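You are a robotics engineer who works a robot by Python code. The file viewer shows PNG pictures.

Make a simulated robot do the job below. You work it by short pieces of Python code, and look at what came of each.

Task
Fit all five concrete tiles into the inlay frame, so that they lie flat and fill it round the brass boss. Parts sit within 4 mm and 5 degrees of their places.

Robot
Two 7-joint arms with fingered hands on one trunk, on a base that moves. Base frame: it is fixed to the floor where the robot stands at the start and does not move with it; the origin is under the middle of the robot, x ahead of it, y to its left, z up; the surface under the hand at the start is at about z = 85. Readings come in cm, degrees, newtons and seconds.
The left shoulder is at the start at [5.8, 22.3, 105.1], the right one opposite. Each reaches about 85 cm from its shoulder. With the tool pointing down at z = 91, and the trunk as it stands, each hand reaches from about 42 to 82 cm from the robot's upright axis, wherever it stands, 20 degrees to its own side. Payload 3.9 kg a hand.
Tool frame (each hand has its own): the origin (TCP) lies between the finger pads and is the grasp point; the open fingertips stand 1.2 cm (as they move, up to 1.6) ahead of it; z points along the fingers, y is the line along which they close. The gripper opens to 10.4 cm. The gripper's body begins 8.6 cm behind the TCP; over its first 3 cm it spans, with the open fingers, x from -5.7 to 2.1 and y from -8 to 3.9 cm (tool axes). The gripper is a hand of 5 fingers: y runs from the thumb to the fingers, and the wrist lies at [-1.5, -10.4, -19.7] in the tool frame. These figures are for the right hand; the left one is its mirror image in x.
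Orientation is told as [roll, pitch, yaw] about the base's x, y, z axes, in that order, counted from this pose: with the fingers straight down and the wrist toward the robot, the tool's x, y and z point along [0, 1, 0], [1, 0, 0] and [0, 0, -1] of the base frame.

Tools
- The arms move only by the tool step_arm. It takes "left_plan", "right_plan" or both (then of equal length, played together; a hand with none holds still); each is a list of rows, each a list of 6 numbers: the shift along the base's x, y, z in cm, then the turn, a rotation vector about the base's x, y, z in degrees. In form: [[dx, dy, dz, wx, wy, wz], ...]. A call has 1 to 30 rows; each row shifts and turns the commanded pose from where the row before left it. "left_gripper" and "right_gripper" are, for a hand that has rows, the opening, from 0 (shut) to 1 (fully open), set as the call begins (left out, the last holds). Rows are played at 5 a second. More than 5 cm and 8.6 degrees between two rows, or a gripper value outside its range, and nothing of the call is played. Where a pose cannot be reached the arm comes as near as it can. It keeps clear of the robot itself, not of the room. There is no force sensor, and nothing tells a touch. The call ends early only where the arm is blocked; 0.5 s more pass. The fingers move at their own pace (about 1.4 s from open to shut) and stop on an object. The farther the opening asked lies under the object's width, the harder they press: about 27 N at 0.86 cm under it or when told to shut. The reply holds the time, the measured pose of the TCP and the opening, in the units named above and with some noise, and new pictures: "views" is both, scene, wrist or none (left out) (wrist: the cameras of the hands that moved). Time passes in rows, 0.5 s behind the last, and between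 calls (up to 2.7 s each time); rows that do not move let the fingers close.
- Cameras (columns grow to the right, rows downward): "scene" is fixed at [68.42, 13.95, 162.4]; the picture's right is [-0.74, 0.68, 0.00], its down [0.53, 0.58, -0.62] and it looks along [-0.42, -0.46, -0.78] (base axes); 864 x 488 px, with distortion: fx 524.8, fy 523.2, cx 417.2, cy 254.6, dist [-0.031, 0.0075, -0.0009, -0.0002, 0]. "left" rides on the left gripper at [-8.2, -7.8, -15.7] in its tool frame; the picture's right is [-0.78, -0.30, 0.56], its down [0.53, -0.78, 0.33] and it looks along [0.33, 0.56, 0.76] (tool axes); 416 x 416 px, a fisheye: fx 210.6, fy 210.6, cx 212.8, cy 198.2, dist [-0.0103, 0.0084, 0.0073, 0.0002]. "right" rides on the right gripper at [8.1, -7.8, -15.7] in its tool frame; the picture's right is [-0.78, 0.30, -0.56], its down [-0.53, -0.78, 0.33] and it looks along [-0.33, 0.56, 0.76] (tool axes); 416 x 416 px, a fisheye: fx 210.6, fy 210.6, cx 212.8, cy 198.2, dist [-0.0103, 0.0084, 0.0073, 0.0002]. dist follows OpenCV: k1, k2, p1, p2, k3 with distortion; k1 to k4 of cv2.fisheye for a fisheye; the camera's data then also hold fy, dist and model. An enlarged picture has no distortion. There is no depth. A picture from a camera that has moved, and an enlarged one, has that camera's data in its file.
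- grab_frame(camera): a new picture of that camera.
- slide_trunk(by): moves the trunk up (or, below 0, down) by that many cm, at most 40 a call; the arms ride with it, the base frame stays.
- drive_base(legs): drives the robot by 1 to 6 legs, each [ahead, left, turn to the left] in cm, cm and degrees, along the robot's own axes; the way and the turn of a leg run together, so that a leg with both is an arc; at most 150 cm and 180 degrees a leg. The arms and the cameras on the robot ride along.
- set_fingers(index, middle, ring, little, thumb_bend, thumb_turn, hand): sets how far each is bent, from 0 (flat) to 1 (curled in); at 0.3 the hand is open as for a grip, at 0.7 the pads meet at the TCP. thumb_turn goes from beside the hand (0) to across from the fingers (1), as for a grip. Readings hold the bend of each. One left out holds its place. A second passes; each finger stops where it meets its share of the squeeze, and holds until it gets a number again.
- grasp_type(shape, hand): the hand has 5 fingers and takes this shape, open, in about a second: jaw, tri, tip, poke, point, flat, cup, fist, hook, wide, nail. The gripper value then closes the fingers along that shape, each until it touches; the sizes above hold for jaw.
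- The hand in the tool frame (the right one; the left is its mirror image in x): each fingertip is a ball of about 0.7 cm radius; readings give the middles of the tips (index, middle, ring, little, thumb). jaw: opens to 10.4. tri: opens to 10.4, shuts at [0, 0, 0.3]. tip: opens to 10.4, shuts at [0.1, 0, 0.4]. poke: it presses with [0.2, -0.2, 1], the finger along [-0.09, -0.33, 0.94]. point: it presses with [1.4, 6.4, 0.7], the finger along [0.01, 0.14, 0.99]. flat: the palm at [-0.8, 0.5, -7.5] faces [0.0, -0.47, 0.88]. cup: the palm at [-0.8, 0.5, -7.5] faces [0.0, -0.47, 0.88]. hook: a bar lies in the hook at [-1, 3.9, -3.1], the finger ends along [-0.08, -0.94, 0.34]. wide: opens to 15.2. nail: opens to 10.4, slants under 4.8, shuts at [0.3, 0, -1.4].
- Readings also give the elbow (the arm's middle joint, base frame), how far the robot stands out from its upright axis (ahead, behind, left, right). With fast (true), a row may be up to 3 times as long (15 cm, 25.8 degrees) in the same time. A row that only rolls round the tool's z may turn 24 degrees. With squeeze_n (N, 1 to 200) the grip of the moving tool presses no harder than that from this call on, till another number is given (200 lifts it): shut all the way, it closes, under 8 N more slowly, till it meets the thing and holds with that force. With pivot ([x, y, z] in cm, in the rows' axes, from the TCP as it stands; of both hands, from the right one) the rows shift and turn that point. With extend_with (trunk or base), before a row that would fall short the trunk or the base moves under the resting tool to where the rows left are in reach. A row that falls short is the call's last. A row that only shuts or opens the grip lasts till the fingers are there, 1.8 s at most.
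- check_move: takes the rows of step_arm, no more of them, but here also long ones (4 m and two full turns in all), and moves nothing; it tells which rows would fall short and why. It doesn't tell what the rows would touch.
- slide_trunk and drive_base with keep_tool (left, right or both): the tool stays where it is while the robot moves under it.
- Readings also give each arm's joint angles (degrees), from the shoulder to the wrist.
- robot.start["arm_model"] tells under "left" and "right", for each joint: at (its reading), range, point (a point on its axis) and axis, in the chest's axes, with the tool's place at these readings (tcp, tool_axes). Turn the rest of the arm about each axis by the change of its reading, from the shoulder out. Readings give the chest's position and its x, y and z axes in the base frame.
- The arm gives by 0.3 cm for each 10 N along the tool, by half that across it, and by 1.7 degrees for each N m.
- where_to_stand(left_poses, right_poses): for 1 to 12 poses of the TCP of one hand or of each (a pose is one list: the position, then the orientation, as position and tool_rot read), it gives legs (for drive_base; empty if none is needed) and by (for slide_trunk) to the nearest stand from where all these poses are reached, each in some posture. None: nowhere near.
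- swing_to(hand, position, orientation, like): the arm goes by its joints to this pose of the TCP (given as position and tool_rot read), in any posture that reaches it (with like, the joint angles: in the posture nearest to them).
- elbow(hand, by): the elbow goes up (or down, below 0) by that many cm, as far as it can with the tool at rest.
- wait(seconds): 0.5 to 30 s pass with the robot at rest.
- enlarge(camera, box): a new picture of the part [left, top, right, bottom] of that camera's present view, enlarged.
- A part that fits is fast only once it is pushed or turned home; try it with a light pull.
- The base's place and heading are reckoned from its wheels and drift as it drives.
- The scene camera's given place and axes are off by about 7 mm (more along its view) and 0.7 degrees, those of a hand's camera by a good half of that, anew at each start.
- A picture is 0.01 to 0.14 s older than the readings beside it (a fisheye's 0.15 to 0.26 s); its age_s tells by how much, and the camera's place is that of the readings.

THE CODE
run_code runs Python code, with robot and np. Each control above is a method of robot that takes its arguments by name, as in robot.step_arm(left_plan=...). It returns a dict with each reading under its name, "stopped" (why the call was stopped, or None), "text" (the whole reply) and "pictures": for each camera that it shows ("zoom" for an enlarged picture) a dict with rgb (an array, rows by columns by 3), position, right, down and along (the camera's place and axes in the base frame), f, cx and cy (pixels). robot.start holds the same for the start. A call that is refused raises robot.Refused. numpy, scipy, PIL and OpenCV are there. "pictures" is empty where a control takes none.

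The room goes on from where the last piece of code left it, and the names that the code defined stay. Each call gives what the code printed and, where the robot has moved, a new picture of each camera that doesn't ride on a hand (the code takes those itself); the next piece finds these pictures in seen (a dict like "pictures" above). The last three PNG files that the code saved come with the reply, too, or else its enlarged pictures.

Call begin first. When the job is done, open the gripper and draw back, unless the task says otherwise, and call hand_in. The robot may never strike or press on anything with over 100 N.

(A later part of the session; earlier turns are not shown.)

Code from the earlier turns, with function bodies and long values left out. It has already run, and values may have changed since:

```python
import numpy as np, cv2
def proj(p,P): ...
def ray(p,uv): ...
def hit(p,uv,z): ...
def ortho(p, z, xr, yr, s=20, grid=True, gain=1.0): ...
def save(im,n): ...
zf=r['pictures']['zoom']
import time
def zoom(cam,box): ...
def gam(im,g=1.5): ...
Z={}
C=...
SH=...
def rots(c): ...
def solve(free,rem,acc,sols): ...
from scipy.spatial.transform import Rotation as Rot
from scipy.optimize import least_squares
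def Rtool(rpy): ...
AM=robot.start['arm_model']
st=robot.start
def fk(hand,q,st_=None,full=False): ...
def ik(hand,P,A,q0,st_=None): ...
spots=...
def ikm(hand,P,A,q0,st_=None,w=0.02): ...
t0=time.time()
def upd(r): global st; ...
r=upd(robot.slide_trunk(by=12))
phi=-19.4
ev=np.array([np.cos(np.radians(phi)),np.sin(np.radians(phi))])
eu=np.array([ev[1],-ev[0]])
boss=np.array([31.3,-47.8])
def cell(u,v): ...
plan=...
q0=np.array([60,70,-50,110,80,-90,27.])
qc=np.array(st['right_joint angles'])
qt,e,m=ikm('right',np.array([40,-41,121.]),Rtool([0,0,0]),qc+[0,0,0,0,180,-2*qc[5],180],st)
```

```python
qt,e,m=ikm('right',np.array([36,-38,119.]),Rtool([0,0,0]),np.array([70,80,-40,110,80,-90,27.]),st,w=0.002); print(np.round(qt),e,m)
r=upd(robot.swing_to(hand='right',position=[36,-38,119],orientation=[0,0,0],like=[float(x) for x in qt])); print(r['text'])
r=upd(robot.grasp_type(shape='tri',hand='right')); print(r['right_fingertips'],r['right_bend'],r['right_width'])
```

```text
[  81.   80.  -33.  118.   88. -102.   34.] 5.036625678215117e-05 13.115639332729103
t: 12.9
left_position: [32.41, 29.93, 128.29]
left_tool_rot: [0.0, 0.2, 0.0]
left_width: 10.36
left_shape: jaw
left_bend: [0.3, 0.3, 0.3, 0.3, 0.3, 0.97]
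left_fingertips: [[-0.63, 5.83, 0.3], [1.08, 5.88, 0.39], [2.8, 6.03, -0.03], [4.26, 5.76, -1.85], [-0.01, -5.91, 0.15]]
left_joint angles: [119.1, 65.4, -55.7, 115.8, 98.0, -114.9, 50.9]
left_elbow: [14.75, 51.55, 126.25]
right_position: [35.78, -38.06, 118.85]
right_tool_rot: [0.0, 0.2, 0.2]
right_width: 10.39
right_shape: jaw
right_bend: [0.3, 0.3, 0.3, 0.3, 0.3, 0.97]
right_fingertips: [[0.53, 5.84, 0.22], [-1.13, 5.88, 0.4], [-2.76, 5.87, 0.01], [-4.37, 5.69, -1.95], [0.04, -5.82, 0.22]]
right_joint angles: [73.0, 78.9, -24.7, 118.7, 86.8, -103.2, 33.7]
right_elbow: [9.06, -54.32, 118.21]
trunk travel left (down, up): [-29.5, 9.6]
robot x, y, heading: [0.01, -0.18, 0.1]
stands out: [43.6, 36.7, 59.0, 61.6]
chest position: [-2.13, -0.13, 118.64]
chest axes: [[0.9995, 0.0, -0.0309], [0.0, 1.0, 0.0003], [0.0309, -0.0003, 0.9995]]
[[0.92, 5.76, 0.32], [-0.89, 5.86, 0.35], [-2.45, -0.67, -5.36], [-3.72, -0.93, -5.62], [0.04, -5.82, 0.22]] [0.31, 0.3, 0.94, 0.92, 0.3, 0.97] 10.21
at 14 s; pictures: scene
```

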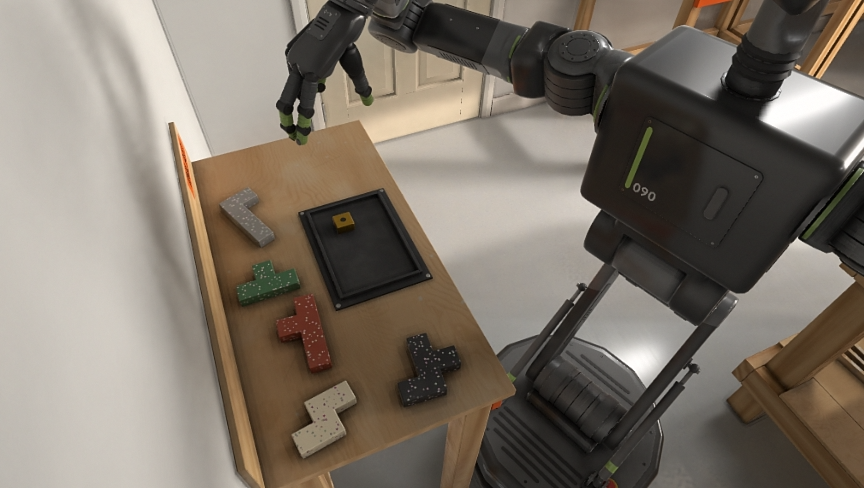

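```python
def pose(hand='right'): return np.array(st[hand+'_position'],float),Rtool(st[hand+'_tool_rot'])
YAW={'right':0.0}
def rows_to(P,yaw,tilt=(0,0),step=2.5,astep=6.0,hand='right'):
    p,R=pose(hand); rp=np.array(st[hand+'_tool_rot'],float)
    y0=rp[2]+360*round((YAW[hand]-rp[2])/360)
    d=np.array(P,float)-p; dy=yaw-y0
    n=int(max(1,np.ceil(np.linalg.norm(d)/step),np.ceil(abs(dy)/astep)))
    rows=[]; Rp=R
    for i in range(1,n+1):
        s=i/n; Rn=Rtool([rp[0]*(1-s)+s*tilt[0],rp[1]*(1-s)+s*tilt[1],y0+dy*s])
        w=Rot.from_matrix(Rn@Rp.T).as_rotvec(degrees=True); Rp=Rn
        rows.append([float(x) for x in np.r_[d/n,w]])
    return rows
def move(P,yaw,tilt=(0,0),step=2.5,astep=6.0,hand='right',chk=True,v=True,**kw):
    rows=rows_to(P,yaw,tilt,step,astep,hand)
    for i in range(0,len(rows),30):
        rr=rows[i:i+30]
        if chk:
            c=robot.check_move(**{hand+'_plan':rr})
            if 'every row is in reach' not in c['text']: raise RuntimeError(c['text'])
        r=upd(robot.step_arm(**{hand+'_plan':rr},**kw))
        if r.get('stopped'): raise RuntimeError(r['text'])
    YAW[hand]=yaw
    if v: print('at',st[hand+'_position'],st[hand+'_tool_rot'],'w',st[hand+'_width'],'q',st[hand+'_joint angles'])
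    return r
def grip(g,n=3,**kw):
    r=upd(robot.step_arm(right_plan=[[0]*6]*n,right_gripper=float(g),**kw)); return r
for g in [0.8,0.65,0.5,0.4,0.32,0.2,0.5]:
    r=grip(g,4); print(g,r['right_width'],r['right_fingertips'][0],r['right_fingertips'][1],r['right_fingertips'][4],r['right_position'],r['right_tool_rot'])
r=robot.grab_frame(camera='right'); print(r['text'])
```

```text
0.8 8.3 [0.87, 4.87, 0.4] [-0.9, 4.91, 0.43] [0.04, -5.04, 0.33] [35.78, -38.06, 118.85] [0.0, 0.2, 0.2]
0.65 6.65 [0.81, 4.06, 0.34] [-0.88, 4.1, 0.36] [-0.02, -4.05, 0.24] [35.78, -38.06, 118.85] [0.0, 0.2, 0.2]
0.5 5.14 [0.77, 3.28, 0.45] [-1.02, 3.29, 0.44] [0.02, -3.47, 0.29] [35.78, -38.06, 118.85] [0.0, 0.2, 0.2]
0.4 4.12 [0.78, 2.79, 0.47] [-0.91, 2.82, 0.4] [-0.07, -2.86, 0.31] [35.78, -38.06, 118.85] [0.0, 0.2, 0.2]
0.32 3.32 [0.84, 2.37, 0.44] [-0.91, 2.41, 0.38] [0.09, -2.38, 0.24] [35.78, -38.06, 118.85] [0.0, 0.2, 0.2]
0.2 2.01 [0.75, 1.77, 0.34] [-0.96, 1.74, 0.37] [-0.03, -1.8, 0.27] [35.78, -38.06, 118.85] [0.0, 0.2, 0.2]
0.5 5.11 [0.86, 3.36, 0.44] [-0.89, 3.23, 0.42] [0.06, -3.41, 0.27] [35.78, -38.06, 118.85] [0.0, 0.2, 0.2]
taken
at 24 s; pictures: scene
```

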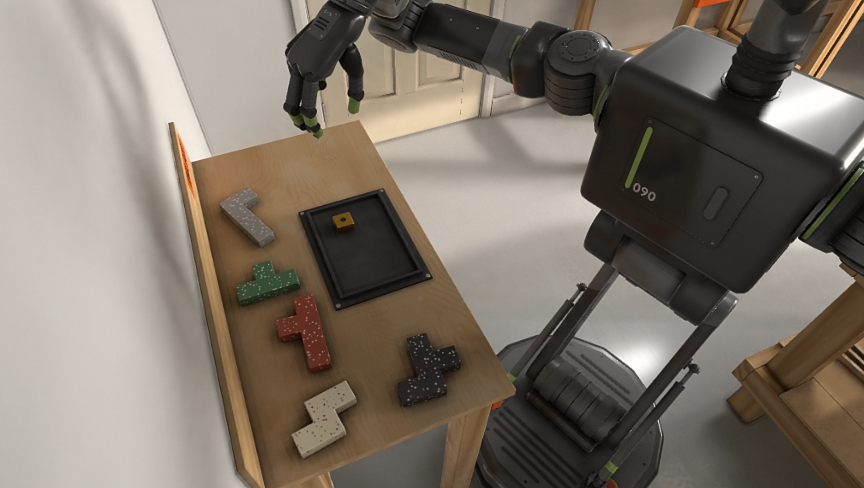

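```python
move([40,-46,104],0)
def grab(c='right'): return robot.grab_frame(camera=c)['pictures'][c]
R1=grab()
save(cv2.resize(R1['rgb'],(832,832)),'a.png')
def zoom_at(cam,full,P,half):
    uv=proj(full,P); H,W=full['rgb'].shape[:2]
    hx=half; hy=half*H/W
    cx=np.clip(uv[0],hx,W-hx); cy=np.clip(uv[1],hy,H-hy)
    return zoom(cam,[cx-hx,cy-hy,cx+hx,cy+hy])
zz=zoom_at('right',R1,[31.3,-47.8,87],50); print({k:(v if k!='rgb' else v.shape) for k,v in zz.items()})
save(zz['rgb'],'b.png')
zz=zoom_at('right',R1,[44,-32.5,85.4],50); print({k:(v if k!='rgb' else v.shape) for k,v in zz.items()})
save(zz['rgb'],'c.png')
```

```text
at [40.23, -45.73, 104.01] [0.1, -0.3, -0.1] w 5.11 q [50.3, 97.6, -42.6, 114.1, 83.8, -58.6, 22.4]
{'position': array([ 32.44, -37.52, 119.7 ]), 'right': array([ 0.2936, -0.7779,  0.5556]), 'down': array([-0.7773, -0.5325, -0.3348]), 'along': array([ 0.5563, -0.3336, -0.7611]), 'f': 498.5, 'cx': 438.5, 'cy': -155.7, 'age_s': 0.163, 'rgb': (416, 416, 3)}
{'position': array([ 32.44, -37.52, 119.7 ]), 'right': array([ 0.2936, -0.7779,  0.5556]), 'down': array([-0.7773, -0.5325, -0.3348]), 'along': array([ 0.5563, -0.3336, -0.7611]), 'f': 575.0, 'cx': 610.7, 'cy': 211.9, 'age_s': 0.163, 'rgb': (416, 416, 3)}
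at 26 s; pictures: scene, a.png, b.png, c.png
```

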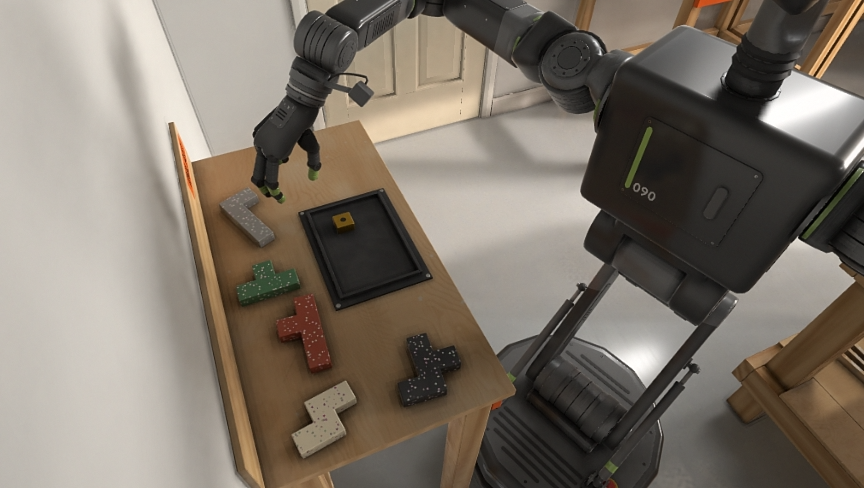

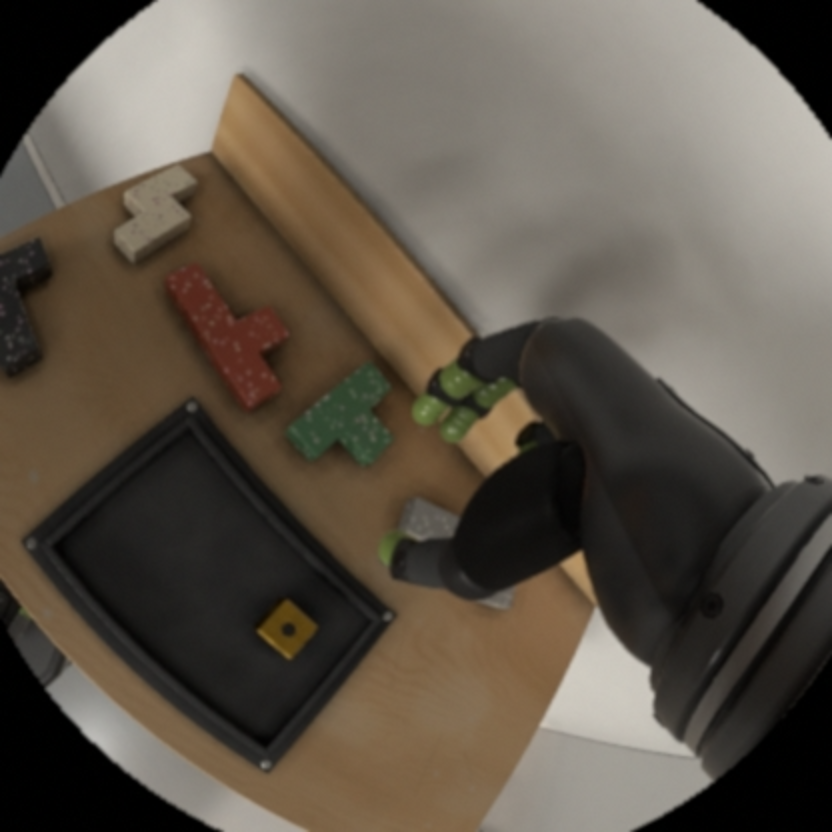

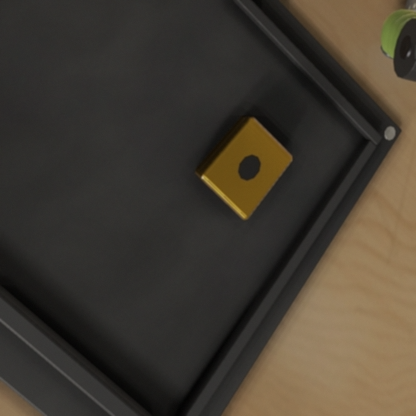

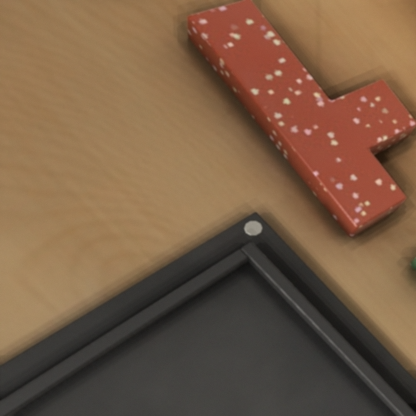

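```python
LM={'s0':[27.3,-27.3,85.3],'s1':[43.4,-33.0,85.3],'s2':[35.3,-55.8,85.3],'s3':[19.2,-50.5,85.3],'boss':[31.1,-48,87],
    'white':[57.3,-17.8,86.8],'black':[40.5,-14,86.8],'red':[50.3,-32.5,86.8],'green':[50,-45.7,86.8],'grey':[44.5,-61.5,86.8]}
DATA=[]
def collect():
    upd(robot.wait(seconds=0.5))
    full=grab(); d={'st':dict(st),'full':full,'z':{}}
    for n,P in LM.items():
        uv=proj(full,P); dd=np.array(P)-full['position']; ang=np.degrees(np.arccos(dd@full['along']/np.linalg.norm(dd)))
        if ang<56 and 15<uv[0]<401 and 15<uv[1]<401:
            try: d['z'][n]=zoom_at('right',full,P,36 if len(n)==2 or n=='boss' else 48)
            except robot.Refused as e: print(n,e)
    DATA.append(d); print(len(DATA),list(d['z']))
collect()
for P,y in [([42,-36,100],-55),([36,-44,98],-105),([46,-24,100],-20),([46,-22,100],75),([36,-42,97],70),([38,-40,100],150),([44,-54,100],60),([42,-56,98],0)]:
    move(P,y); collect()
```

```text
1 ['s1', 's2', 's3', 'boss', 'white', 'red', 'green', 'grey']
at [42.04, -36.15, 100.21] [0.0, 0.0, -55.1] w 5.11 q [61.4, 63.3, -50.3, 123.3, 46.4, -115.4, 95.3]
2 ['s0', 's1', 's2', 's3', 'boss', 'red', 'green', 'grey']
at [35.93, -44.11, 97.95] [-0.1, 0.4, -104.9] w 5.11 q [102.7, 71.8, -105.3, 115.5, 70.7, -115.1, 144.5]
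3 ['s0', 's1', 's2', 's3', 'boss', 'green', 'grey']
at [45.75, -23.85, 99.92] [0.0, -0.1, -20.3] w 5.11 q [105.2, 55.9, -104.7, 123.2, 57.1, -82.2, 91.4]
4 ['s0', 's1', 's2', 's3', 'boss', 'white', 'black', 'red', 'green', 'grey']
at [46.18, -21.92, 99.63] [-0.1, 0.1, 75.4] w 5.11 q [98.6, 59.7, -98.1, 98.4, 118.1, -58.9, -44.7]
5 ['s0', 's1', 'white', 'black', 'red']
at [36.29, -42.13, 97.21] [-0.1, 0.0, 69.9] w 5.11 q [94.3, 90.2, -93.7, 99.1, 123.3, -71.9, -66.9]
6 ['s0', 's1', 's2', 's3', 'boss', 'white', 'black', 'red', 'green', 'grey']
at [37.85, -40.0, 99.97] [0.1, -0.3, 150.0] w 5.11 q [97.8, 63.9, -95.9, 81.0, 121.7, -114.2, -126.6]
7 ['s0', 's1', 's2', 's3', 'boss', 'white', 'black', 'red', 'green']
at [43.79, -53.97, 100.0] [0.1, 0.2, 60.0] w 5.11 q [97.5, 76.9, -93.7, 61.6, 126.1, -83.0, -76.7]
8 ['s0', 's1', 's2', 'boss', 'white', 'black', 'red', 'green', 'grey']
at [41.92, -55.86, 97.98] [0.2, 0.0, -0.1] w 5.11 q [93.5, 94.7, -91.7, 94.1, 90.5, -52.8, -0.7]
9 ['s1', 's2', 'boss', 'red', 'green', 'grey']
at 57 s; pictures: scene, 151_zoom.png, 152_zoom.png, 153_zoom.png
```

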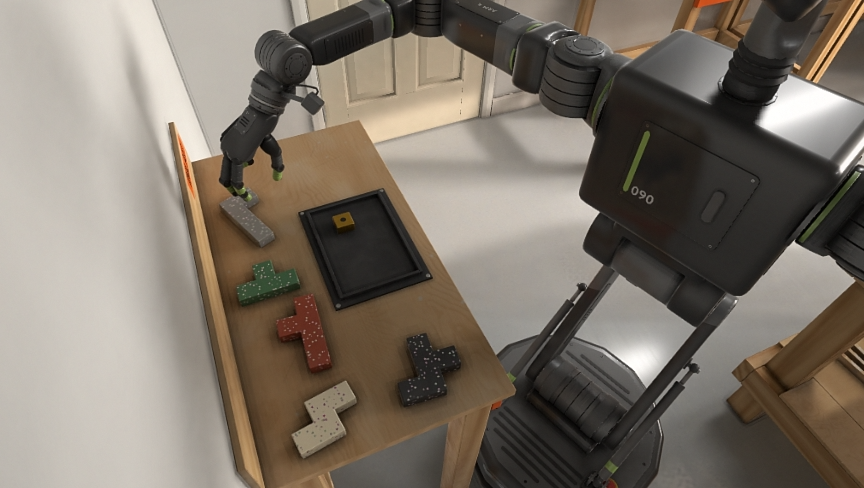

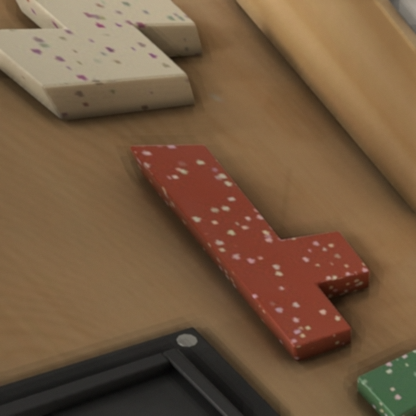

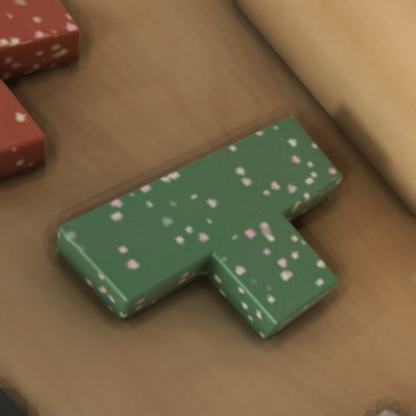

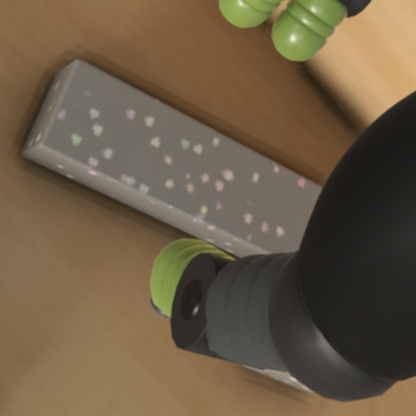

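```python
def patch(p,c,half,s=25,R=None):
    a=np.arange(-int(half*s),int(half*s)+1)/s
    X,Y=np.meshgrid(-a,-a,indexing='ij')
    L=np.stack([X,Y,0*X],-1)
    if R is not None: L=L@R.T
    uv=proj(p,L+np.array(c)).astype(np.float32)
    im=cv2.remap(p['rgb'],uv[...,0],uv[...,1],cv2.INTER_LINEAR)
    return im
def feat(im):
    f=im.astype(np.float32)/255; f=np.log(f+0.05)
    return cv2.GaussianBlur(f,(0,0),1.0)-cv2.GaussianBlur(f,(0,0),10)
def match(T,I):
    m=cv2.matchTemplate(I,T,cv2.TM_CCOEFF_NORMED); _,mx,_,(j,i)=cv2.minMaxLoc(m)
    di=dj=0
    if 0<i<m.shape[0]-1 and 0<j<m.shape[1]-1:
        di=0.5*(m[i-1,j]-m[i+1,j])/(m[i-1,j]-2*m[i,j]+m[i+1,j]); dj=0.5*(m[i,j-1]-m[i,j+1])/(m[i,j-1]-2*m[i,j]+m[i,j+1])
    else: mx=0
    return mx,i+di-(m.shape[0]-1)/2,j+dj-(m.shape[1]-1)/2
# rough tile poses in the scene camera's own frame at z=87
CS=3.5
def poly(n,w=3.3):
    cells=set(SH[n]); edges={}
    for a,b in cells:
        for (da,db),e in {(0,-1):((0,0),(1,0)),(1,0):((1,0),(1,1)),(0,1):((1,1),(0,1)),(-1,0):((0,1),(0,0))}.items():
            if (a+da,b+db) not in cells: edges[(a+e[0][0],b+e[0][1])]=(a+e[1][0],b+e[1][1])
    s=min(edges); pts=[s]
    while edges[pts[-1]]!=s: pts.append(edges[pts[-1]])
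    pts=np.array(pts,float); d1=pts-np.roll(pts,1,0); d2=np.roll(pts,-1,0)-pts
    keep=np.abs(d1[:,0]*d2[:,1]-d1[:,1]*d2[:,0])>0.5
    pts,d1,d2=pts[keep],d1[keep],d2[keep]
    nin=lambda d: np.stack([-d[:,1],d[:,0]],1)
    uv=(pts-0.5-np.mean(SH[n],0))*CS+(CS-w)/2*(nin(d1)+nin(d2))
    return np.stack([uv[:,1],-uv[:,0]],1)   # local x = v, local y = -u ; origin at centroid
def cells_local(n):
    uv=(np.array(SH[n])-np.mean(SH[n],0))*CS; return np.stack([uv[:,1],-uv[:,0]],1)
def R2(a): a=np.radians(a); return np.array([[np.cos(a),-np.sin(a)],[np.sin(a),np.cos(a)]])
def fitpoly(n,P,a0):
    L=poly(n); c=P.mean(0)-R2(a0)@L.mean(0)
    W=L@R2(a0).T+c; idx=[np.argmin(np.linalg.norm(W-p,axis=1)) for p in P]
    s=least_squares(lambda x:(L[idx]@R2(x[2]).T+x[:2]-P).ravel(),[c[0],c[1],a0]); return s.x,np.abs(s.fun).max()
TP0={}
for n,a0 in {'grey':2,'green':-20,'red':-24,'white':-11,'black':-25}.items():
    TP0[n],e=fitpoly(n,np.array([hit(Z[n],c,87)[:2] for c in C[n]]),a0); print(n,TP0[n].round(2),round(e,2))
marks=[]
for n in TP0:
    for c in cells_local(n): marks.append((n,Z[n],np.r_[R2(TP0[n][2])@c+TP0[n][:2],87],1.3))
for n,uv,zz_ in [('s0',(642,336),85.5),('s1',(342.5,437.5),85.5),('s2',(221.5,128.5),85.5),('s3',(486.5,52),85.5),('boss',(359,149),87.3)]:
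    P=hit(zf,uv,zz_)
    for it in range(2):
        g=patch(zf,P,0.62,40).astype(float).mean(2)
        if n=='boss': g=patch(zf,P,0.8,40).astype(float)[...,0]; g=-g
        m=g>(np.percentile(g,5)+np.percentile(g,95))/2
        nl,lab=cv2.connectedComponents(m.astype(np.uint8)); m=lab==lab[lab.shape[0]//2,lab.shape[1]//2]
        ii,jj=np.nonzero(m); h=(m.shape[0]-1)/2; P=P+[-(ii.mean()-h)/40,-(jj.mean()-h)/40,0]
    print(n,P.round(2),np.sqrt(m.sum()/np.pi)/40)
    marks.append((n,zf,P,0.6 if n!='boss' else 0.9))
obs=[]
for k,d in enumerate(DATA):
    out=[]
    for mi,(n,pz,P,h) in enumerate(marks):
        if n not in d['z']: continue
        T=feat(patch(pz,P,h+1))[25:-25,25:-25]
        c=P+[-1.6,-1.1,0]
        I=feat(patch(d['z'][n],c,h+2.2))
        sc,di,dj=match(T,I); Q=c+[-di/25,-dj/25,0]
        out.append('%s %.2f(%.1f,%.1f)'%(n[:2],sc,*(Q-P)[:2]))
        if sc>0.6: obs.append((k,mi,n,proj(d['z'][n],Q),sc))
    print(k,' '.join(out))
```

```text
grey [ 45.69 -60.91   2.42] 0.13
green [ 51.51 -44.1  -20.12] 0.13
red [ 51.93 -31.2  -23.48] 0.2
white [ 58.62 -17.11 -11.16] 0.19
black [ 41.88 -12.59 -25.02] 0.18
s0 [ 28.85 -26.44  85.5 ] 0.3941763732055269
s1 [ 44.83 -32.21  85.5 ] 0.3934185838987124
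s2 [ 36.87 -54.74  85.5 ] 0.393923938742745
s3 [ 20.95 -48.95  85.5 ] 0.38781622093698076
boss [ 32.68 -46.37  87.3 ] 0.5751898277545227
0 gr 0.87(-1.5,-1.9) gr 0.24(-3.2,-0.1) gr 0.18(-1.1,-3.1) gr 0.28(0.4,-0.8) gr 0.27(-3.0,0.6) gr 0.94(-1.4,-1.4) gr 0.95(-1.3,-1.4) gr 0.94(-1.2,-1.4) gr 0.97(-1.4,-1.6) re 0.95(-1.4,-0.9) re 0.95(-1.4,-1.0) re 0.97(-1.4,-1.1) re 0.95(-1.5,-1.2) re 0.94(-1.3,-1.1) wh 0.89(-1.2,-0.7) wh 0.77(-1.3,-0.7) wh 0.93(-1.3,-0.7) wh 0.88(-1.4,-0.8) s1 0.94(-1.6,-1.2) s2 0.96(-1.8,-2.0) s3 0.90(-2.2,-1.9) bo 0.94(-1.8,-1.6)
1 gr 0.47(-0.1,0.4) gr 0.25(-1.8,-0.4) gr 0.24(-3.3,-0.9) gr 0.23(-0.5,-0.6) gr 0.21(-1.4,-2.7) gr 0.93(-1.5,-1.6) gr 0.97(-1.4,-1.6) gr 0.94(-1.3,-1.6) gr 0.96(-1.4,-1.7) re 0.70(-1.4,-1.0) re 0.96(-1.4,-1.1) re 0.97(-1.5,-1.2) re 0.96(-1.5,-1.3) re 0.96(-1.4,-1.2) s0 0.98(-2.0,-1.3) s1 0.97(-1.6,-1.3) s2 0.49(0.4,-0.2) s3 0.94(-2.5,-2.3) bo 0.00(-3.8,1.0)
2 gr 0.95(-1.5,-1.7) gr 0.94(-1.5,-1.9) gr 0.93(-1.5,-2.0) gr 0.92(-1.5,-2.2) gr 0.88(-1.6,-2.3) gr 0.93(-1.4,-1.1) gr 0.96(-1.3,-1.1) gr 0.95(-1.2,-1.1) gr 0.97(-1.4,-1.2) s0 0.94(-2.1,-0.8) s1 0.93(-1.6,-0.8) s2 0.96(-1.9,-1.8) s3 0.63(0.5,-1.0) bo 0.93(-2.1,-1.4)
3 gr 0.26(-2.3,0.4) gr 0.00(0.6,-3.3) gr 0.00(0.6,-0.1) gr 0.26(0.5,-1.2) gr 0.15(-3.5,-2.4) gr 0.17(-0.4,1.0) gr 0.24(-0.6,0.8) gr 0.30(0.3,-0.9) gr 0.21(-3.5,-2.9) re 0.97(-1.2,-1.3) re 0.95(-1.3,-1.4) re 0.96(-1.3,-1.5) re 0.60(-1.3,-1.6) re 0.63(-1.2,-1.5) wh 0.96(-1.1,-1.0) wh 0.80(-1.2,-0.9) wh 0.96(-1.2,-1.0) wh 0.91(-1.3,-1.1) bl 0.97(-1.5,-0.9) bl 0.97(-1.5,-0.9) bl 0.98(-1.6,-1.0) bl 0.98(-1.6,-1.1) bl 0.98(-1.6,-1.0) s0 0.97(-1.9,-1.4) s1 0.49(-3.2,-1.1) s2 0.94(-1.8,-2.6) s3 0.92(-2.3,-2.4) bo 0.96(-1.9,-2.3)
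4 re 0.79(-1.1,-1.4) re 0.95(-1.2,-1.5) re 0.97(-1.2,-1.6) re 0.97(-1.3,-1.6) re 0.96(-1.2,-1.6) wh 0.23(-2.8,0.9) wh 0.78(-1.0,-1.1) wh 0.37(-3.8,-1.1) wh 0.89(-1.1,-1.2) bl 0.95(-1.3,-1.1) bl 0.93(-1.4,-1.1) bl 0.98(-1.4,-1.2) bl 0.97(-1.5,-1.3) bl 0.95(-1.5,-1.2) s0 0.97(-1.7,-1.6) s1 0.97(-1.4,-1.6)
5 gr 0.93(-1.3,-1.9) gr 0.93(-1.3,-2.0) gr 0.91(-1.3,-2.1) gr 0.95(-1.3,-2.2) gr 0.27(-2.8,-1.0) gr 0.24(-1.5,0.7) gr 0.00(0.6,-2.5) gr 0.25(-2.9,-3.0) gr 0.30(-1.1,-1.6) re 0.35(-1.9,-1.2) re 0.24(-0.1,-2.2) re 0.36(-1.1,-1.1) re 0.91(-1.1,-1.2) re 0.32(-1.0,-1.0) wh 0.45(-2.1,-0.0) wh 0.72(-0.7,-0.2) wh 0.40(-3.6,-0.3) wh 0.88(-0.9,-0.4) bl 0.89(-1.3,-0.3) bl 0.87(-1.4,-0.3) bl 0.93(-1.4,-0.5) bl 0.93(-1.5,-0.6) bl 0.88(-1.6,-0.5) s0 0.92(-1.9,-1.2) s1 0.62(-2.9,-1.0) s2 0.93(-1.6,-2.0) s3 0.91(-2.1,-2.0) bo 0.91(-1.6,-1.6)
6 gr 0.92(-1.0,-1.2) gr 0.94(-1.0,-1.2) gr 0.94(-0.9,-1.2) gr 0.97(-1.0,-1.3) re 0.93(-0.9,-0.6) re 0.93(-0.9,-0.7) re 0.96(-1.0,-0.8) re 0.95(-1.0,-1.0) re 0.94(-0.9,-0.9) wh 0.83(-0.7,-0.2) wh 0.81(-0.8,-0.2) wh 0.89(-0.8,-0.3) wh 0.89(-0.9,-0.3) bl 0.33(-0.2,0.2) bl 0.16(-0.7,-2.1) bl 0.16(0.6,0.0) bl 0.18(-1.2,-1.2) bl 0.18(-0.6,-0.2) s0 0.63(0.1,0.6) s1 0.60(-2.5,-2.3) s2 0.92(-1.4,-1.7) s3 0.90(-1.9,-1.7) bo 0.96(-1.4,-1.3)
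7 gr 0.89(-1.5,-1.8) gr 0.93(-1.5,-1.9) gr 0.91(-1.5,-2.0) gr 0.95(-1.5,-2.1) gr 0.64(-1.6,-2.2) gr 0.90(-1.4,-1.2) gr 0.92(-1.3,-1.2) gr 0.32(0.3,0.4) gr 0.96(-1.3,-1.3) re 0.91(-1.2,-0.5) re 0.91(-1.3,-0.6) re 0.96(-1.3,-0.8) re 0.93(-1.4,-0.9) re 0.90(-1.2,-0.8) wh 0.79(-0.9,0.1) wh 0.74(-1.0,0.1) wh 0.89(-1.0,-0.1) wh 0.88(-1.2,-0.1) bl 0.83(-1.6,-0.0) bl 0.82(-1.7,-0.0) bl 0.89(-1.7,-0.2) bl 0.89(-1.8,-0.4) bl 0.83(-1.9,-0.2) s0 0.90(-2.1,-1.0) s1 0.91(-1.6,-0.9) s2 0.90(-1.8,-1.8) bo 0.93(-1.9,-1.4)
8 gr 0.93(-1.5,-1.6) gr 0.91(-1.5,-1.8) gr 0.91(-1.5,-2.0) gr 0.32(-3.6,0.9) gr 0.32(-3.0,-0.8) gr 0.91(-1.5,-1.1) gr 0.93(-1.4,-1.1) gr 0.93(-1.2,-1.1) gr 0.95(-1.4,-1.3) re 0.93(-1.4,-0.5) re 0.93(-1.4,-0.6) re 0.96(-1.4,-0.8) re 0.93(-1.5,-0.9) re 0.92(-1.3,-0.7) s1 0.93(-1.6,-0.9) s2 0.94(-1.9,-1.7) bo 0.94(-1.9,-1.3)
at 57 s; pictures: none, as the robot has not moved
```

```python
def corr(p,x,local):
    # x: 3 shift (cm), 3 rotvec (deg); local = in the camera's own axes
    A=np.stack([p['right'],p['down'],p['along']],1); U,_,Vt=np.linalg.svd(A); A=U@Vt
    dR=Rot.from_rotvec(x[3:],degrees=True).as_matrix()
    if local: A2=A@dR; pos=p['position']+A@x[:3]
    else: A2=dR@A; pos=p['position']+x[:3]
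    q=dict(p); q.update(position=pos,right=A2[:,0],down=A2[:,1],along=A2[:,2]); return q
good=[o for o in obs if o[4]>(0.72 if o[2]=='white' else 0.85)]
sobs=[proj(m[1],m[2]) for m in marks]
nM=len(marks); nV=len(DATA)
grp=np.array([0 if m[0] in SH else (1 if m[0]!='boss' else 2) for m in marks])
from collections import defaultdict
G=defaultdict(list)
for k,mi,n,uv,sc in good: G[(k,n)].append((mi,uv))
def unpack(x):
    return x[:6],x[6:12],x[12:15],np.c_[x[15:15+2*nM].reshape(-1,2),x[12:15][grp]],x[15+2*nM:].reshape(-1,6)
def res(x,sp=0.12,sr=0.15):
    xs,xw,zs,P,xv=unpack(x); r=[]
    for n in dict.fromkeys(m[0] for m in marks):
        ii=[i for i,m in enumerate(marks) if m[0]==n]; c=corr(marks[ii[0]][1],xs,False)
        r.append(((proj(c,P[ii])-np.array([sobs[i] for i in ii]))/0.5).ravel())
    for (k,n),L in G.items():
        c=corr(corr(DATA[k]['z'][n],xw,True),xv[k],False)
        r.append(((proj(c,P[[l[0] for l in L]])-np.array([l[1] for l in L]))/0.7).ravel())
    r+= [xs[:3]/1.0,xs[3:]/1.0,xw[:3]/0.5,xw[3:]/0.6,(xv[:,:3]/sp).ravel(),(xv[:,3:]/sr).ravel()]
    return np.concatenate(r)
x0=np.r_[np.zeros(12),86.8,85.3,87.1,np.array([m[2][:2] for m in marks]).ravel(),np.zeros(6*nV)]
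t0=time.time(); sol=least_squares(res,x0,loss='soft_l1',max_nfev=25); print(time.time()-t0)
XS,XW,zs,PM,xv=unpack(sol.x)
print('scene',XS.round(2),'wrist',XW.round(2),'z',zs.round(2)); print(xv.round(2))
print('rms',np.sqrt(np.mean(sol.fun[:2*nM]**2)),np.sqrt(np.mean(sol.fun[2*nM:2*nM+2*len(good)]**2)))
cov=np.linalg.inv(sol.jac.T@sol.jac); print('sd',np.sqrt(np.diag(cov))[:17].round(2))
for m,p in zip(marks,PM): print(m[0],p.round(2))
```

```text
29.14670443534851
scene [ 0.04  0.24  0.17 -0.17  0.15 -0.02] wrist [-0.16 -0.55  0.96 -0.17 -0.24  0.17] z [86.96 85.37 87.34]
[[ 0.52  0.6  -0.1   0.33 -0.27  0.03]
 [ 0.52  1.1   0.08  0.54 -0.27 -0.01]
 [ 0.98  1.24 -0.08  0.64 -0.48 -0.04]
 [ 0.33  0.77  0.15  0.37 -0.2   0.06]
 [ 0.96  0.35  0.1   0.17 -0.47 -0.02]
 [ 1.16  0.39 -0.12  0.08 -0.44  0.  ]
 [ 1.32  0.71 -0.11  0.23 -0.68 -0.13]
 [ 1.1   0.56 -0.26 -0.04 -0.34 -0.08]
 [ 0.61  0.62 -0.22  0.27 -0.22  0.04]]
rms 1.7424437843224712 0.8439179760869117
sd [0.66 0.75 0.81 0.08 0.11 0.48 0.46 0.62 0.75 0.28 0.25 0.38 0.98 1.
 0.98 0.64 0.7 ]
grey [ 45.79 -55.    86.96]
grey [ 45.94 -58.52  86.96]
grey [ 46.08 -62.05  86.96]
grey [ 46.23 -65.58  86.96]
grey [ 42.84 -65.51  86.96]
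green [ 48.24 -42.37  86.96]
green [ 51.54 -43.57  86.96]
green [ 54.84 -44.77  86.96]
green [ 50.32 -46.88  86.96]
red [ 53.29 -25.93  86.96]
red [ 51.88 -29.17  86.96]
red [ 50.47 -32.41  86.96]
red [ 49.05 -35.66  86.96]
red [ 53.69 -33.8   86.96]
white [ 62.22 -16.15  86.96]
white [ 58.78 -15.45  86.96]
white [ 58.09 -18.92  86.96]
white [ 54.64 -18.24  86.96]
black [ 45.98 -11.62  86.96]
black [ 42.79 -10.14  86.96]
black [ 41.29 -13.34  86.96]
black [ 39.8  -16.54  86.96]
black [ 38.11 -11.86  86.96]
s0 [ 28.45 -26.76  85.37]
s1 [ 44.55 -32.44  85.37]
s2 [ 36.49 -55.23  85.37]
s3 [ 20.44 -49.51  85.37]
boss [ 32.39 -46.68  87.34]
at 57 s; pictures: none, as the robot has not moved
```

```python
def gn(f,x,it=6,eps=1e-4):
    for i in range(it):
        r=f(x); J=np.stack([(f(x+eps*e)-r)/eps for e in np.eye(len(x))],1)
        dx=np.linalg.lstsq(J,-r,rcond=None)[0]; x=x+dx
        if np.abs(dx).max()<1e-3: break
    return x,f(x),J
t0=time.time(); xs_,rr,J=gn(res,x0); print(time.time()-t0)
XS,XW,zs,PM,xv=unpack(xs_)
print('scene',XS.round(2),'wrist',XW.round(2),'z',zs.round(2)); print(xv.round(2))
print('rms',np.sqrt(np.mean(rr[:2*nM]**2)),np.sqrt(np.mean(rr[2*nM:2*nM+2*len(good)]**2)),np.abs(rr).max())
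cov=np.linalg.inv(J.T@J); print('sd',np.sqrt(np.diag(cov))[:17].round(2))
for m,p in zip(marks,PM): print(m[0],p.round(2))
```

```text
5.811187267303467
scene [-0.32 -0.42  0.22 -0.47  0.58 -0.26] wrist [ 0.21 -0.33  0.35 -0.51 -0.34  0.41] z [87.38 85.89 87.9 ]
[[-0.01  0.    0.01  0.03 -0.02  0.03]
 [-0.01  0.05  0.02  0.07 -0.01 -0.01]
 [ 0.04 -0.01 -0.12  0.06 -0.02 -0.02]
 [-0.04 -0.02  0.07  0.03  0.04  0.05]
 [ 0.02  0.04  0.09  0.04 -0.06  0.03]
 [ 0.06 -0.01  0.05  0.09 -0.02 -0.04]
 [-0.07 -0.06  0.04  0.01  0.05  0.01]
 [ 0.05  0.05 -0.08 -0.    0.   -0.09]
 [-0.03 -0.03 -0.08 -0.06  0.07 -0.  ]]
rms 0.23423712323152138 0.18522419947429142 1.038792528815938
sd [0.23 0.23 0.47 0.05 0.07 0.2  0.26 0.16 0.34 0.13 0.09 0.16 0.47 0.47
 0.47 0.08 0.08]
grey [ 44.53 -56.12  87.38]
grey [ 44.66 -59.67  87.38]
grey [ 44.78 -63.23  87.38]
grey [ 44.9  -66.79  87.38]
grey [ 41.36 -66.96  87.38]
green [ 47.05 -43.41  87.38]
green [ 50.35 -44.62  87.38]
green [ 53.67 -45.83  87.38]
green [ 49.12 -47.95  87.38]
red [ 52.19 -26.93  87.38]
red [ 50.77 -30.17  87.38]
red [ 49.34 -33.42  87.38]
red [ 47.91 -36.67  87.38]
red [ 52.56 -34.82  87.38]
white [ 61.16 -17.15  87.38]
white [ 57.71 -16.46  87.38]
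white [ 57.02 -19.92  87.38]
white [ 53.58 -19.24  87.38]
black [ 44.95 -12.57  87.38]
black [ 41.77 -11.08  87.38]
black [ 40.25 -14.27  87.38]
black [ 38.74 -17.47  87.38]
black [ 37.06 -12.78  87.38]
s0 [ 27.26 -27.61  85.89]
s1 [ 43.39 -33.41  85.89]
s2 [ 35.15 -56.29  85.89]
s3 [ 19.02 -50.48  85.89]
boss [ 31.1  -47.63  87.9 ]
at 57 s; pictures: none, as the robot has not moved
```

```python
for n in LM:
    LM[n]=list(np.mean([p for m,p in zip(marks,PM) if m[0]==n],0))
for P,y,t in [([42,-46,103],0,(0,-35)),([42,-44,102],0,(-30,0)),([40,-34,102],20,(30,0)),([32,-40,102],40,(0,20)),([40,-40,104],60,(0,-25))]:
    try:
        move(P,y,t); collect()
    except RuntimeError as e: print(e)
move([40,-40,102],0)
```

```text
at [42.05, -46.02, 103.04] [0.3, -34.6, -0.4] w 5.11 q [103.4, 110.4, -107.9, 125.3, 37.1, -21.6, 48.9]
10 ['s1', 's2', 'boss', 'white', 'red', 'green', 'grey']
Traceback (most recent call last):
  File "code17", line 6, in <module>
    move(P,y,t); collect()
    ~~~~^^^^^^^
  File "code11", line 22, in move
    r=upd(robot.step_arm(**{hand+'_plan':rr},**kw))
          ~~~~~~~~~~~~~~^^^^^^^^^^^^^^^^^^^^^^^^^^
Refused: row 1 steps farther than a row can; nothing moved
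at 59 s; pictures: scene, 163_zoom.png, 164_zoom.png, 165_zoom.png
```

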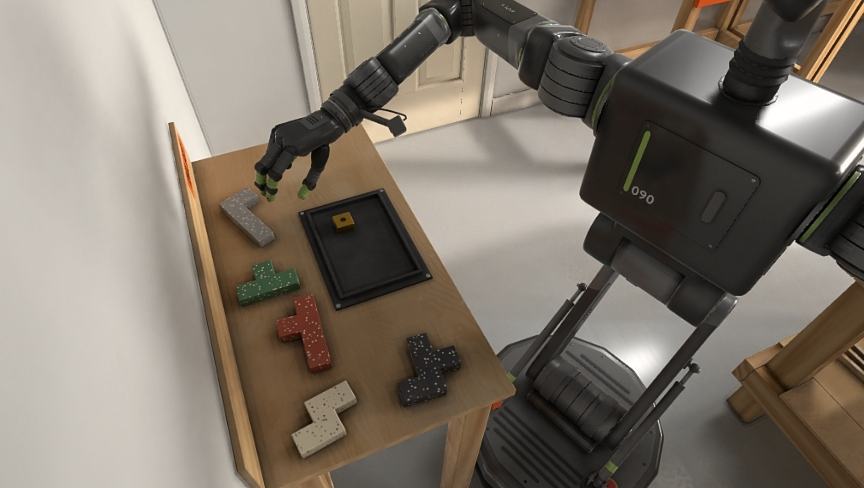

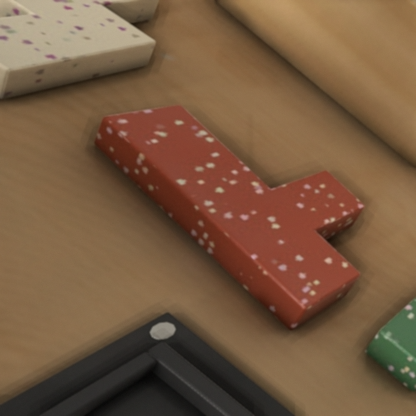

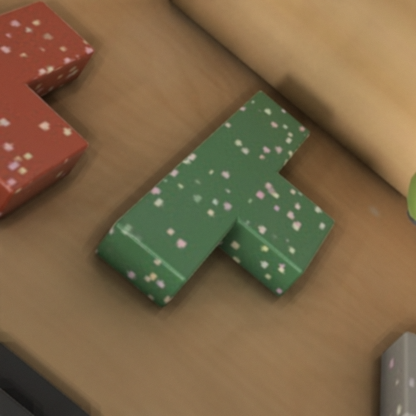

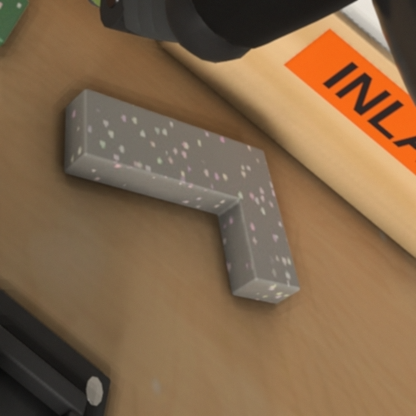

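```python
def rows_to(P,yaw,tilt=(0,0),step=2.5,astep=6.0,hand='right'):
    p,R=pose(hand); rp=np.array(st[hand+'_tool_rot'],float)
    y0=rp[2]+360*round((YAW[hand]-rp[2])/360)
    d=np.array(P,float)-p; dy=yaw-y0
    da=abs(dy)+np.hypot(tilt[0]-rp[0],tilt[1]-rp[1])
    n=int(max(1,np.ceil(np.linalg.norm(d)/step),np.ceil(da/astep)))
    rows=[]; Rp=R
    for i in range(1,n+1):
        s=i/n; Rn=Rtool([rp[0]*(1-s)+s*tilt[0],rp[1]*(1-s)+s*tilt[1],y0+dy*s])
        w=Rot.from_matrix(Rn@Rp.T).as_rotvec(degrees=True); Rp=Rn
        rows.append([float(x) for x in np.r_[d/n,w]])
    return rows
sign=zoom('right',[215,170,335,290])
for P,y,t in [([42,-44,102],0,(-30,0)),([40,-34,102],20,(30,0)),([32,-40,102],40,(0,20)),([40,-40,104],60,(0,-25))]:
    try:
        move(P,y,t); collect()
    except RuntimeError as e: print(e)
move([40,-40,102],0)
save(sign['rgb'],'a.png')
```

```text
at [42.1, -44.18, 101.97] [-30.2, 0.0, 0.3] w 5.11 q [99.6, 82.9, -94.2, 125.6, 47.4, -81.5, 34.7]
11 ['s1', 's2', 'boss', 'red', 'green', 'grey']
at [39.92, -33.92, 101.94] [30.2, 0.1, 19.8] w 5.11 q [94.4, 89.3, -91.8, 106.7, 121.5, -54.9, -2.1]
12 ['s0', 's1', 's2', 'boss', 'white', 'black', 'red', 'green', 'grey']
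at [31.81, -40.09, 101.9] [-0.2, 20.0, 40.3] w 5.11 q [98.2, 91.2, -84.2, 118.4, 99.2, -84.0, -12.7]
13 ['s0', 's1', 's2', 's3', 'boss', 'white', 'black', 'red', 'green', 'grey']
at [40.08, -39.88, 104.14] [0.1, -25.2, 59.9] w 5.11 q [95.2, 93.1, -93.4, 95.2, 148.0, -61.8, -73.8]
14 ['s0', 's1', 'boss', 'white', 'black', 'red', 'green']
at [39.91, -39.95, 102.01] [0.5, 0.1, -0.1] w 5.11 q [88.1, 92.4, -77.6, 122.6, 75.4, -65.2, 33.9]
at 76 s; pictures: scene, a.png
```

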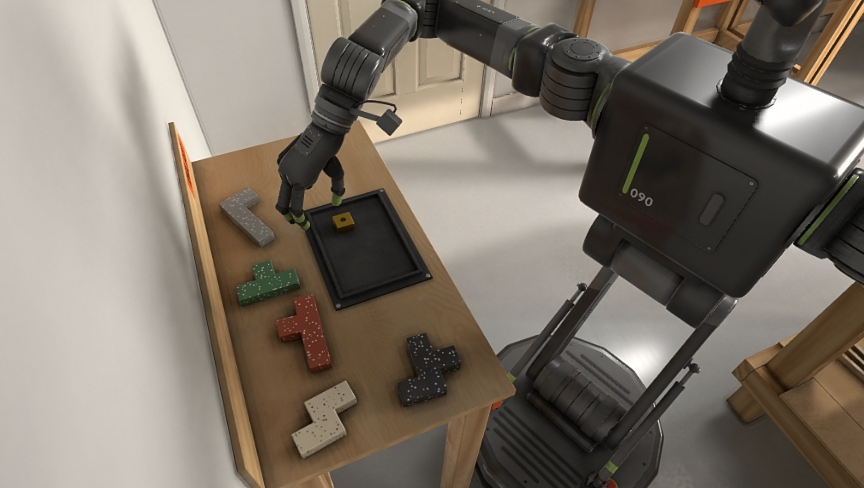

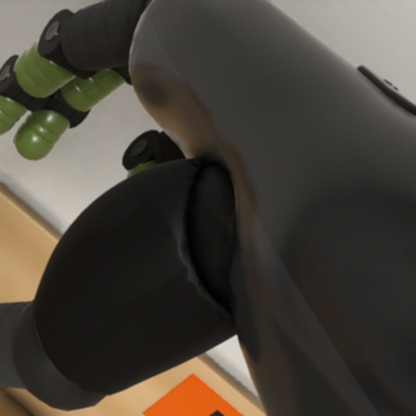

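```python
def SC(p): return corr(p,XS,False)
def WC(p): return corr(p,XW,True)
obs=[]
for k,d in enumerate(DATA):
    for mi,(n,pz,P,h) in enumerate(marks):
        if n not in d['z']: continue
        T=feat(patch(SC(pz),PM[mi],h+1))[25:-25,25:-25]
        cw=WC(d['z'][n]); I=feat(patch(cw,PM[mi],h+1.0))
        sc,di,dj=match(T,I); Q=PM[mi]+[-di/25,-dj/25,0]
        if sc>0.6: obs.append((k,mi,n,proj(cw,Q),sc))
good=[o for o in obs if o[4]>(0.72 if o[2]=='white' else 0.86)]
G=defaultdict(list)
for k,mi,n,uv,sc in good: G[(k,n)].append((mi,uv))
nV=len(DATA); print(len(good),np.bincount([g[0] for g in good]))
f=lambda x: res(x,0.07,0.1)
xs_,rr,J=gn(f,np.r_[XS,XW,zs,PM[:,:2].ravel(),np.zeros(6*nV)])
XS,XW,zs,PM,xv=unpack(xs_)
print('scene',XS.round(2),'wrist',XW.round(2),'z',zs.round(2)); print(xv.round(2))
print('rms',np.sqrt(np.mean(rr[:2*nM]**2)),np.sqrt(np.mean(rr[2*nM:2*nM+2*len(good)]**2)),np.abs(rr).max())
cov=np.linalg.inv(J.T@J); print('sd',np.sqrt(np.diag(cov))[:17].round(2))
for m,p in zip(marks,PM): print(m[0],p.round(2))
sg=zoom('scene',[150,120,230,210]); save(sg['rgb'],'a.png')
```

```text
229 [18 11 13 16 13 16 16 22 15 21 14 14 20 20]
scene [-0.25 -0.5  -0.09 -0.48  0.58 -0.35] wrist [ 0.07 -0.25  0.56 -0.55 -0.32  0.48] z [87.14 85.66 87.66]
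[[-0.02  0.    0.02  0.01 -0.01  0.01]
 [-0.    0.05  0.02  0.05  0.   -0.01]
 [ 0.03 -0.01 -0.11  0.05 -0.04 -0.02]
 [-0.02 -0.03  0.06 -0.02  0.03  0.04]
 [ 0.04  0.01  0.09  0.03 -0.08  0.02]
 [ 0.05 -0.01  0.05  0.08 -0.04 -0.05]
 [-0.07 -0.07  0.04 -0.    0.04  0.  ]
 [ 0.02  0.04 -0.07 -0.01  0.   -0.1 ]
 [-0.05 -0.04 -0.07 -0.06  0.08 -0.01]
 [-0.02  0.02 -0.03  0.03  0.02  0.08]
 [ 0.04  0.04  0.03  0.07 -0.03 -0.01]
 [-0.04 -0.   -0.   -0.03 -0.01 -0.02]
 [-0.04 -0.01 -0.07  0.03  0.03  0.09]
 [ 0.08  0.02  0.05  0.01 -0.04 -0.01]]
rms 0.34502853966218927 0.18971754959044576 1.6050353704812497
sd [0.13 0.13 0.15 0.04 0.06 0.09 0.05 0.04 0.06 0.06 0.05 0.07 0.09 0.09
 0.09 0.04 0.04]
grey [ 44.51 -56.13  87.14]
grey [ 44.63 -59.68  87.14]
grey [ 44.74 -63.24  87.14]
grey [ 44.86 -66.8   87.14]
grey [ 41.32 -66.96  87.14]
green [ 47.05 -43.43  87.14]
green [ 50.35 -44.64  87.14]
green [ 53.65 -45.86  87.14]
green [ 49.11 -47.97  87.14]
red [ 52.21 -26.97  87.14]
red [ 50.78 -30.2   87.14]
red [ 49.35 -33.45  87.14]
red [ 47.91 -36.7   87.14]
red [ 52.57 -34.85  87.14]
white [ 61.18 -17.22  87.14]
white [ 57.74 -16.52  87.14]
white [ 57.04 -19.97  87.14]
white [ 53.6  -19.3   87.14]
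black [ 45.   -12.61  87.14]
black [ 41.82 -11.11  87.14]
black [ 40.29 -14.3   87.14]
black [ 38.78 -17.49  87.14]
black [ 37.11 -12.81  87.14]
s0 [ 27.29 -27.61  85.66]
s1 [ 43.4  -33.42  85.66]
s2 [ 35.13 -56.28  85.66]
s3 [ 19.01 -50.46  85.66]
boss [ 31.1  -47.62  87.66]
at 76 s; pictures: a.png
```

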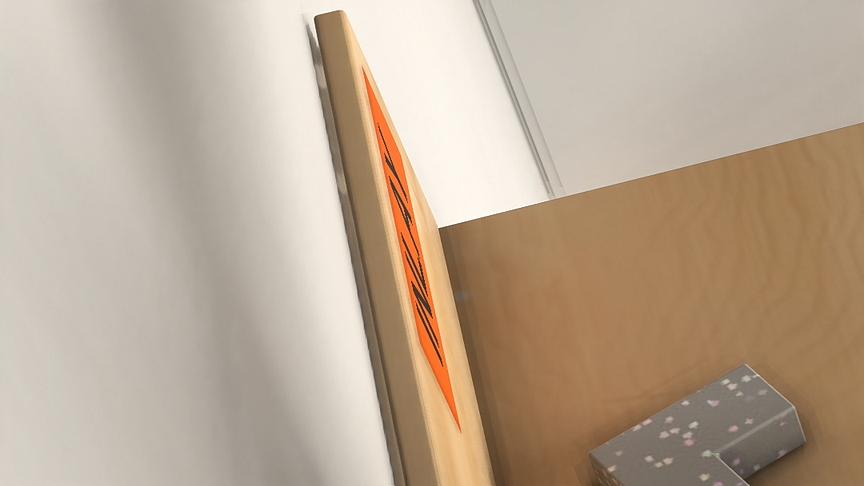

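```python
CS=3.6
scr=np.array([p for m,p in zip(marks,PM) if m[0][0]=='s'])
FC=scr[:,:2].mean(0); phi=-19.88
ev=np.array([np.cos(np.radians(phi)),np.sin(np.radians(phi))]); eu=np.array([ev[1],-ev[0]])
def F2W(u,v,z): 
    u=np.asarray(u,float); v=np.asarray(v,float)
    return np.stack([FC[0]+u*eu[0]+v*ev[0],FC[1]+u*eu[1]+v*ev[1],z+0*u],-1)
def fortho(p,z,ur,vr,s=40,g=1.8,lines=None):
    us=np.arange(ur[0],ur[1],1/s); vs=np.arange(vr[1],vr[0],-1/s); U,V=np.meshgrid(us,vs)
    uv=proj(p,F2W(U,V,z)).astype(np.float32); im=gam(cv2.remap(p['rgb'],uv[...,0],uv[...,1],cv2.INTER_CUBIC),g)
    return im
def vcam(k,n): return corr(WC(DATA[k]['z'][n]),xv[k],False)
# corner s1 (u<0, v>0) from several cameras
def tick(im,ur,vr,s):
    for u in np.arange(np.ceil(ur[0]),ur[1]):
        x=int(round((u-ur[0])*s)); cv2.line(im,(x,0),(x,8),(0,255,255),1); cv2.putText(im,'%d'%u,(x-10,20),0,0.35,(0,255,255),1)
    for v in np.arange(np.ceil(vr[0]),vr[1]):
        y=int(round((vr[1]-v)*s)); cv2.line(im,(0,y),(8,y),(0,255,255),1); cv2.putText(im,'%d'%v,(10,y+4),0,0.35,(0,255,255),1)
    return im
Sfull=SC(grab('scene'))
zs1=SC(zoom_at('scene',Sfull,F2W(-10.8,7.2,86),50)); zs0=SC(zoom_at('scene',Sfull,F2W(-10.8,-7.2,86),50))
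ur,vr=(-13.5,-8.5),(5,10)
ims=[tick(fortho(c,86.5,ur,vr,70,2.2),ur,vr,70) for c in [zs1]+[vcam(k,'s1') for k in (0,1,2,4,6,8,12)]]
save(np.vstack([np.hstack(ims[:4]),np.hstack(ims[4:])]),'a.png')
for k in (0,1,2,4,6,8,12):
    c=vcam(k,'s1')['position']; print(k,((c[:2]-FC)@eu).round(1),((c[:2]-FC)@ev).round(1),c[2].round(1))
c=zs1['position']; print(((c[:2]-FC)@eu).round(1),((c[:2]-FC)@ev).round(1),c[2].round(1))
save(gam(zs1['rgb'],2),'b.png')
```

```text
0 -4.7 0.2 119.4
1 -19.9 6.9 115.7
2 -7.4 12.4 113.4
4 -15.9 -0.1 115.1
6 5.2 11.2 115.4
8 4.5 5.3 113.5
12 -4.6 -7.9 118.9
-64.7 15.9 162.3
at 76 s; pictures: a.png, b.png
```

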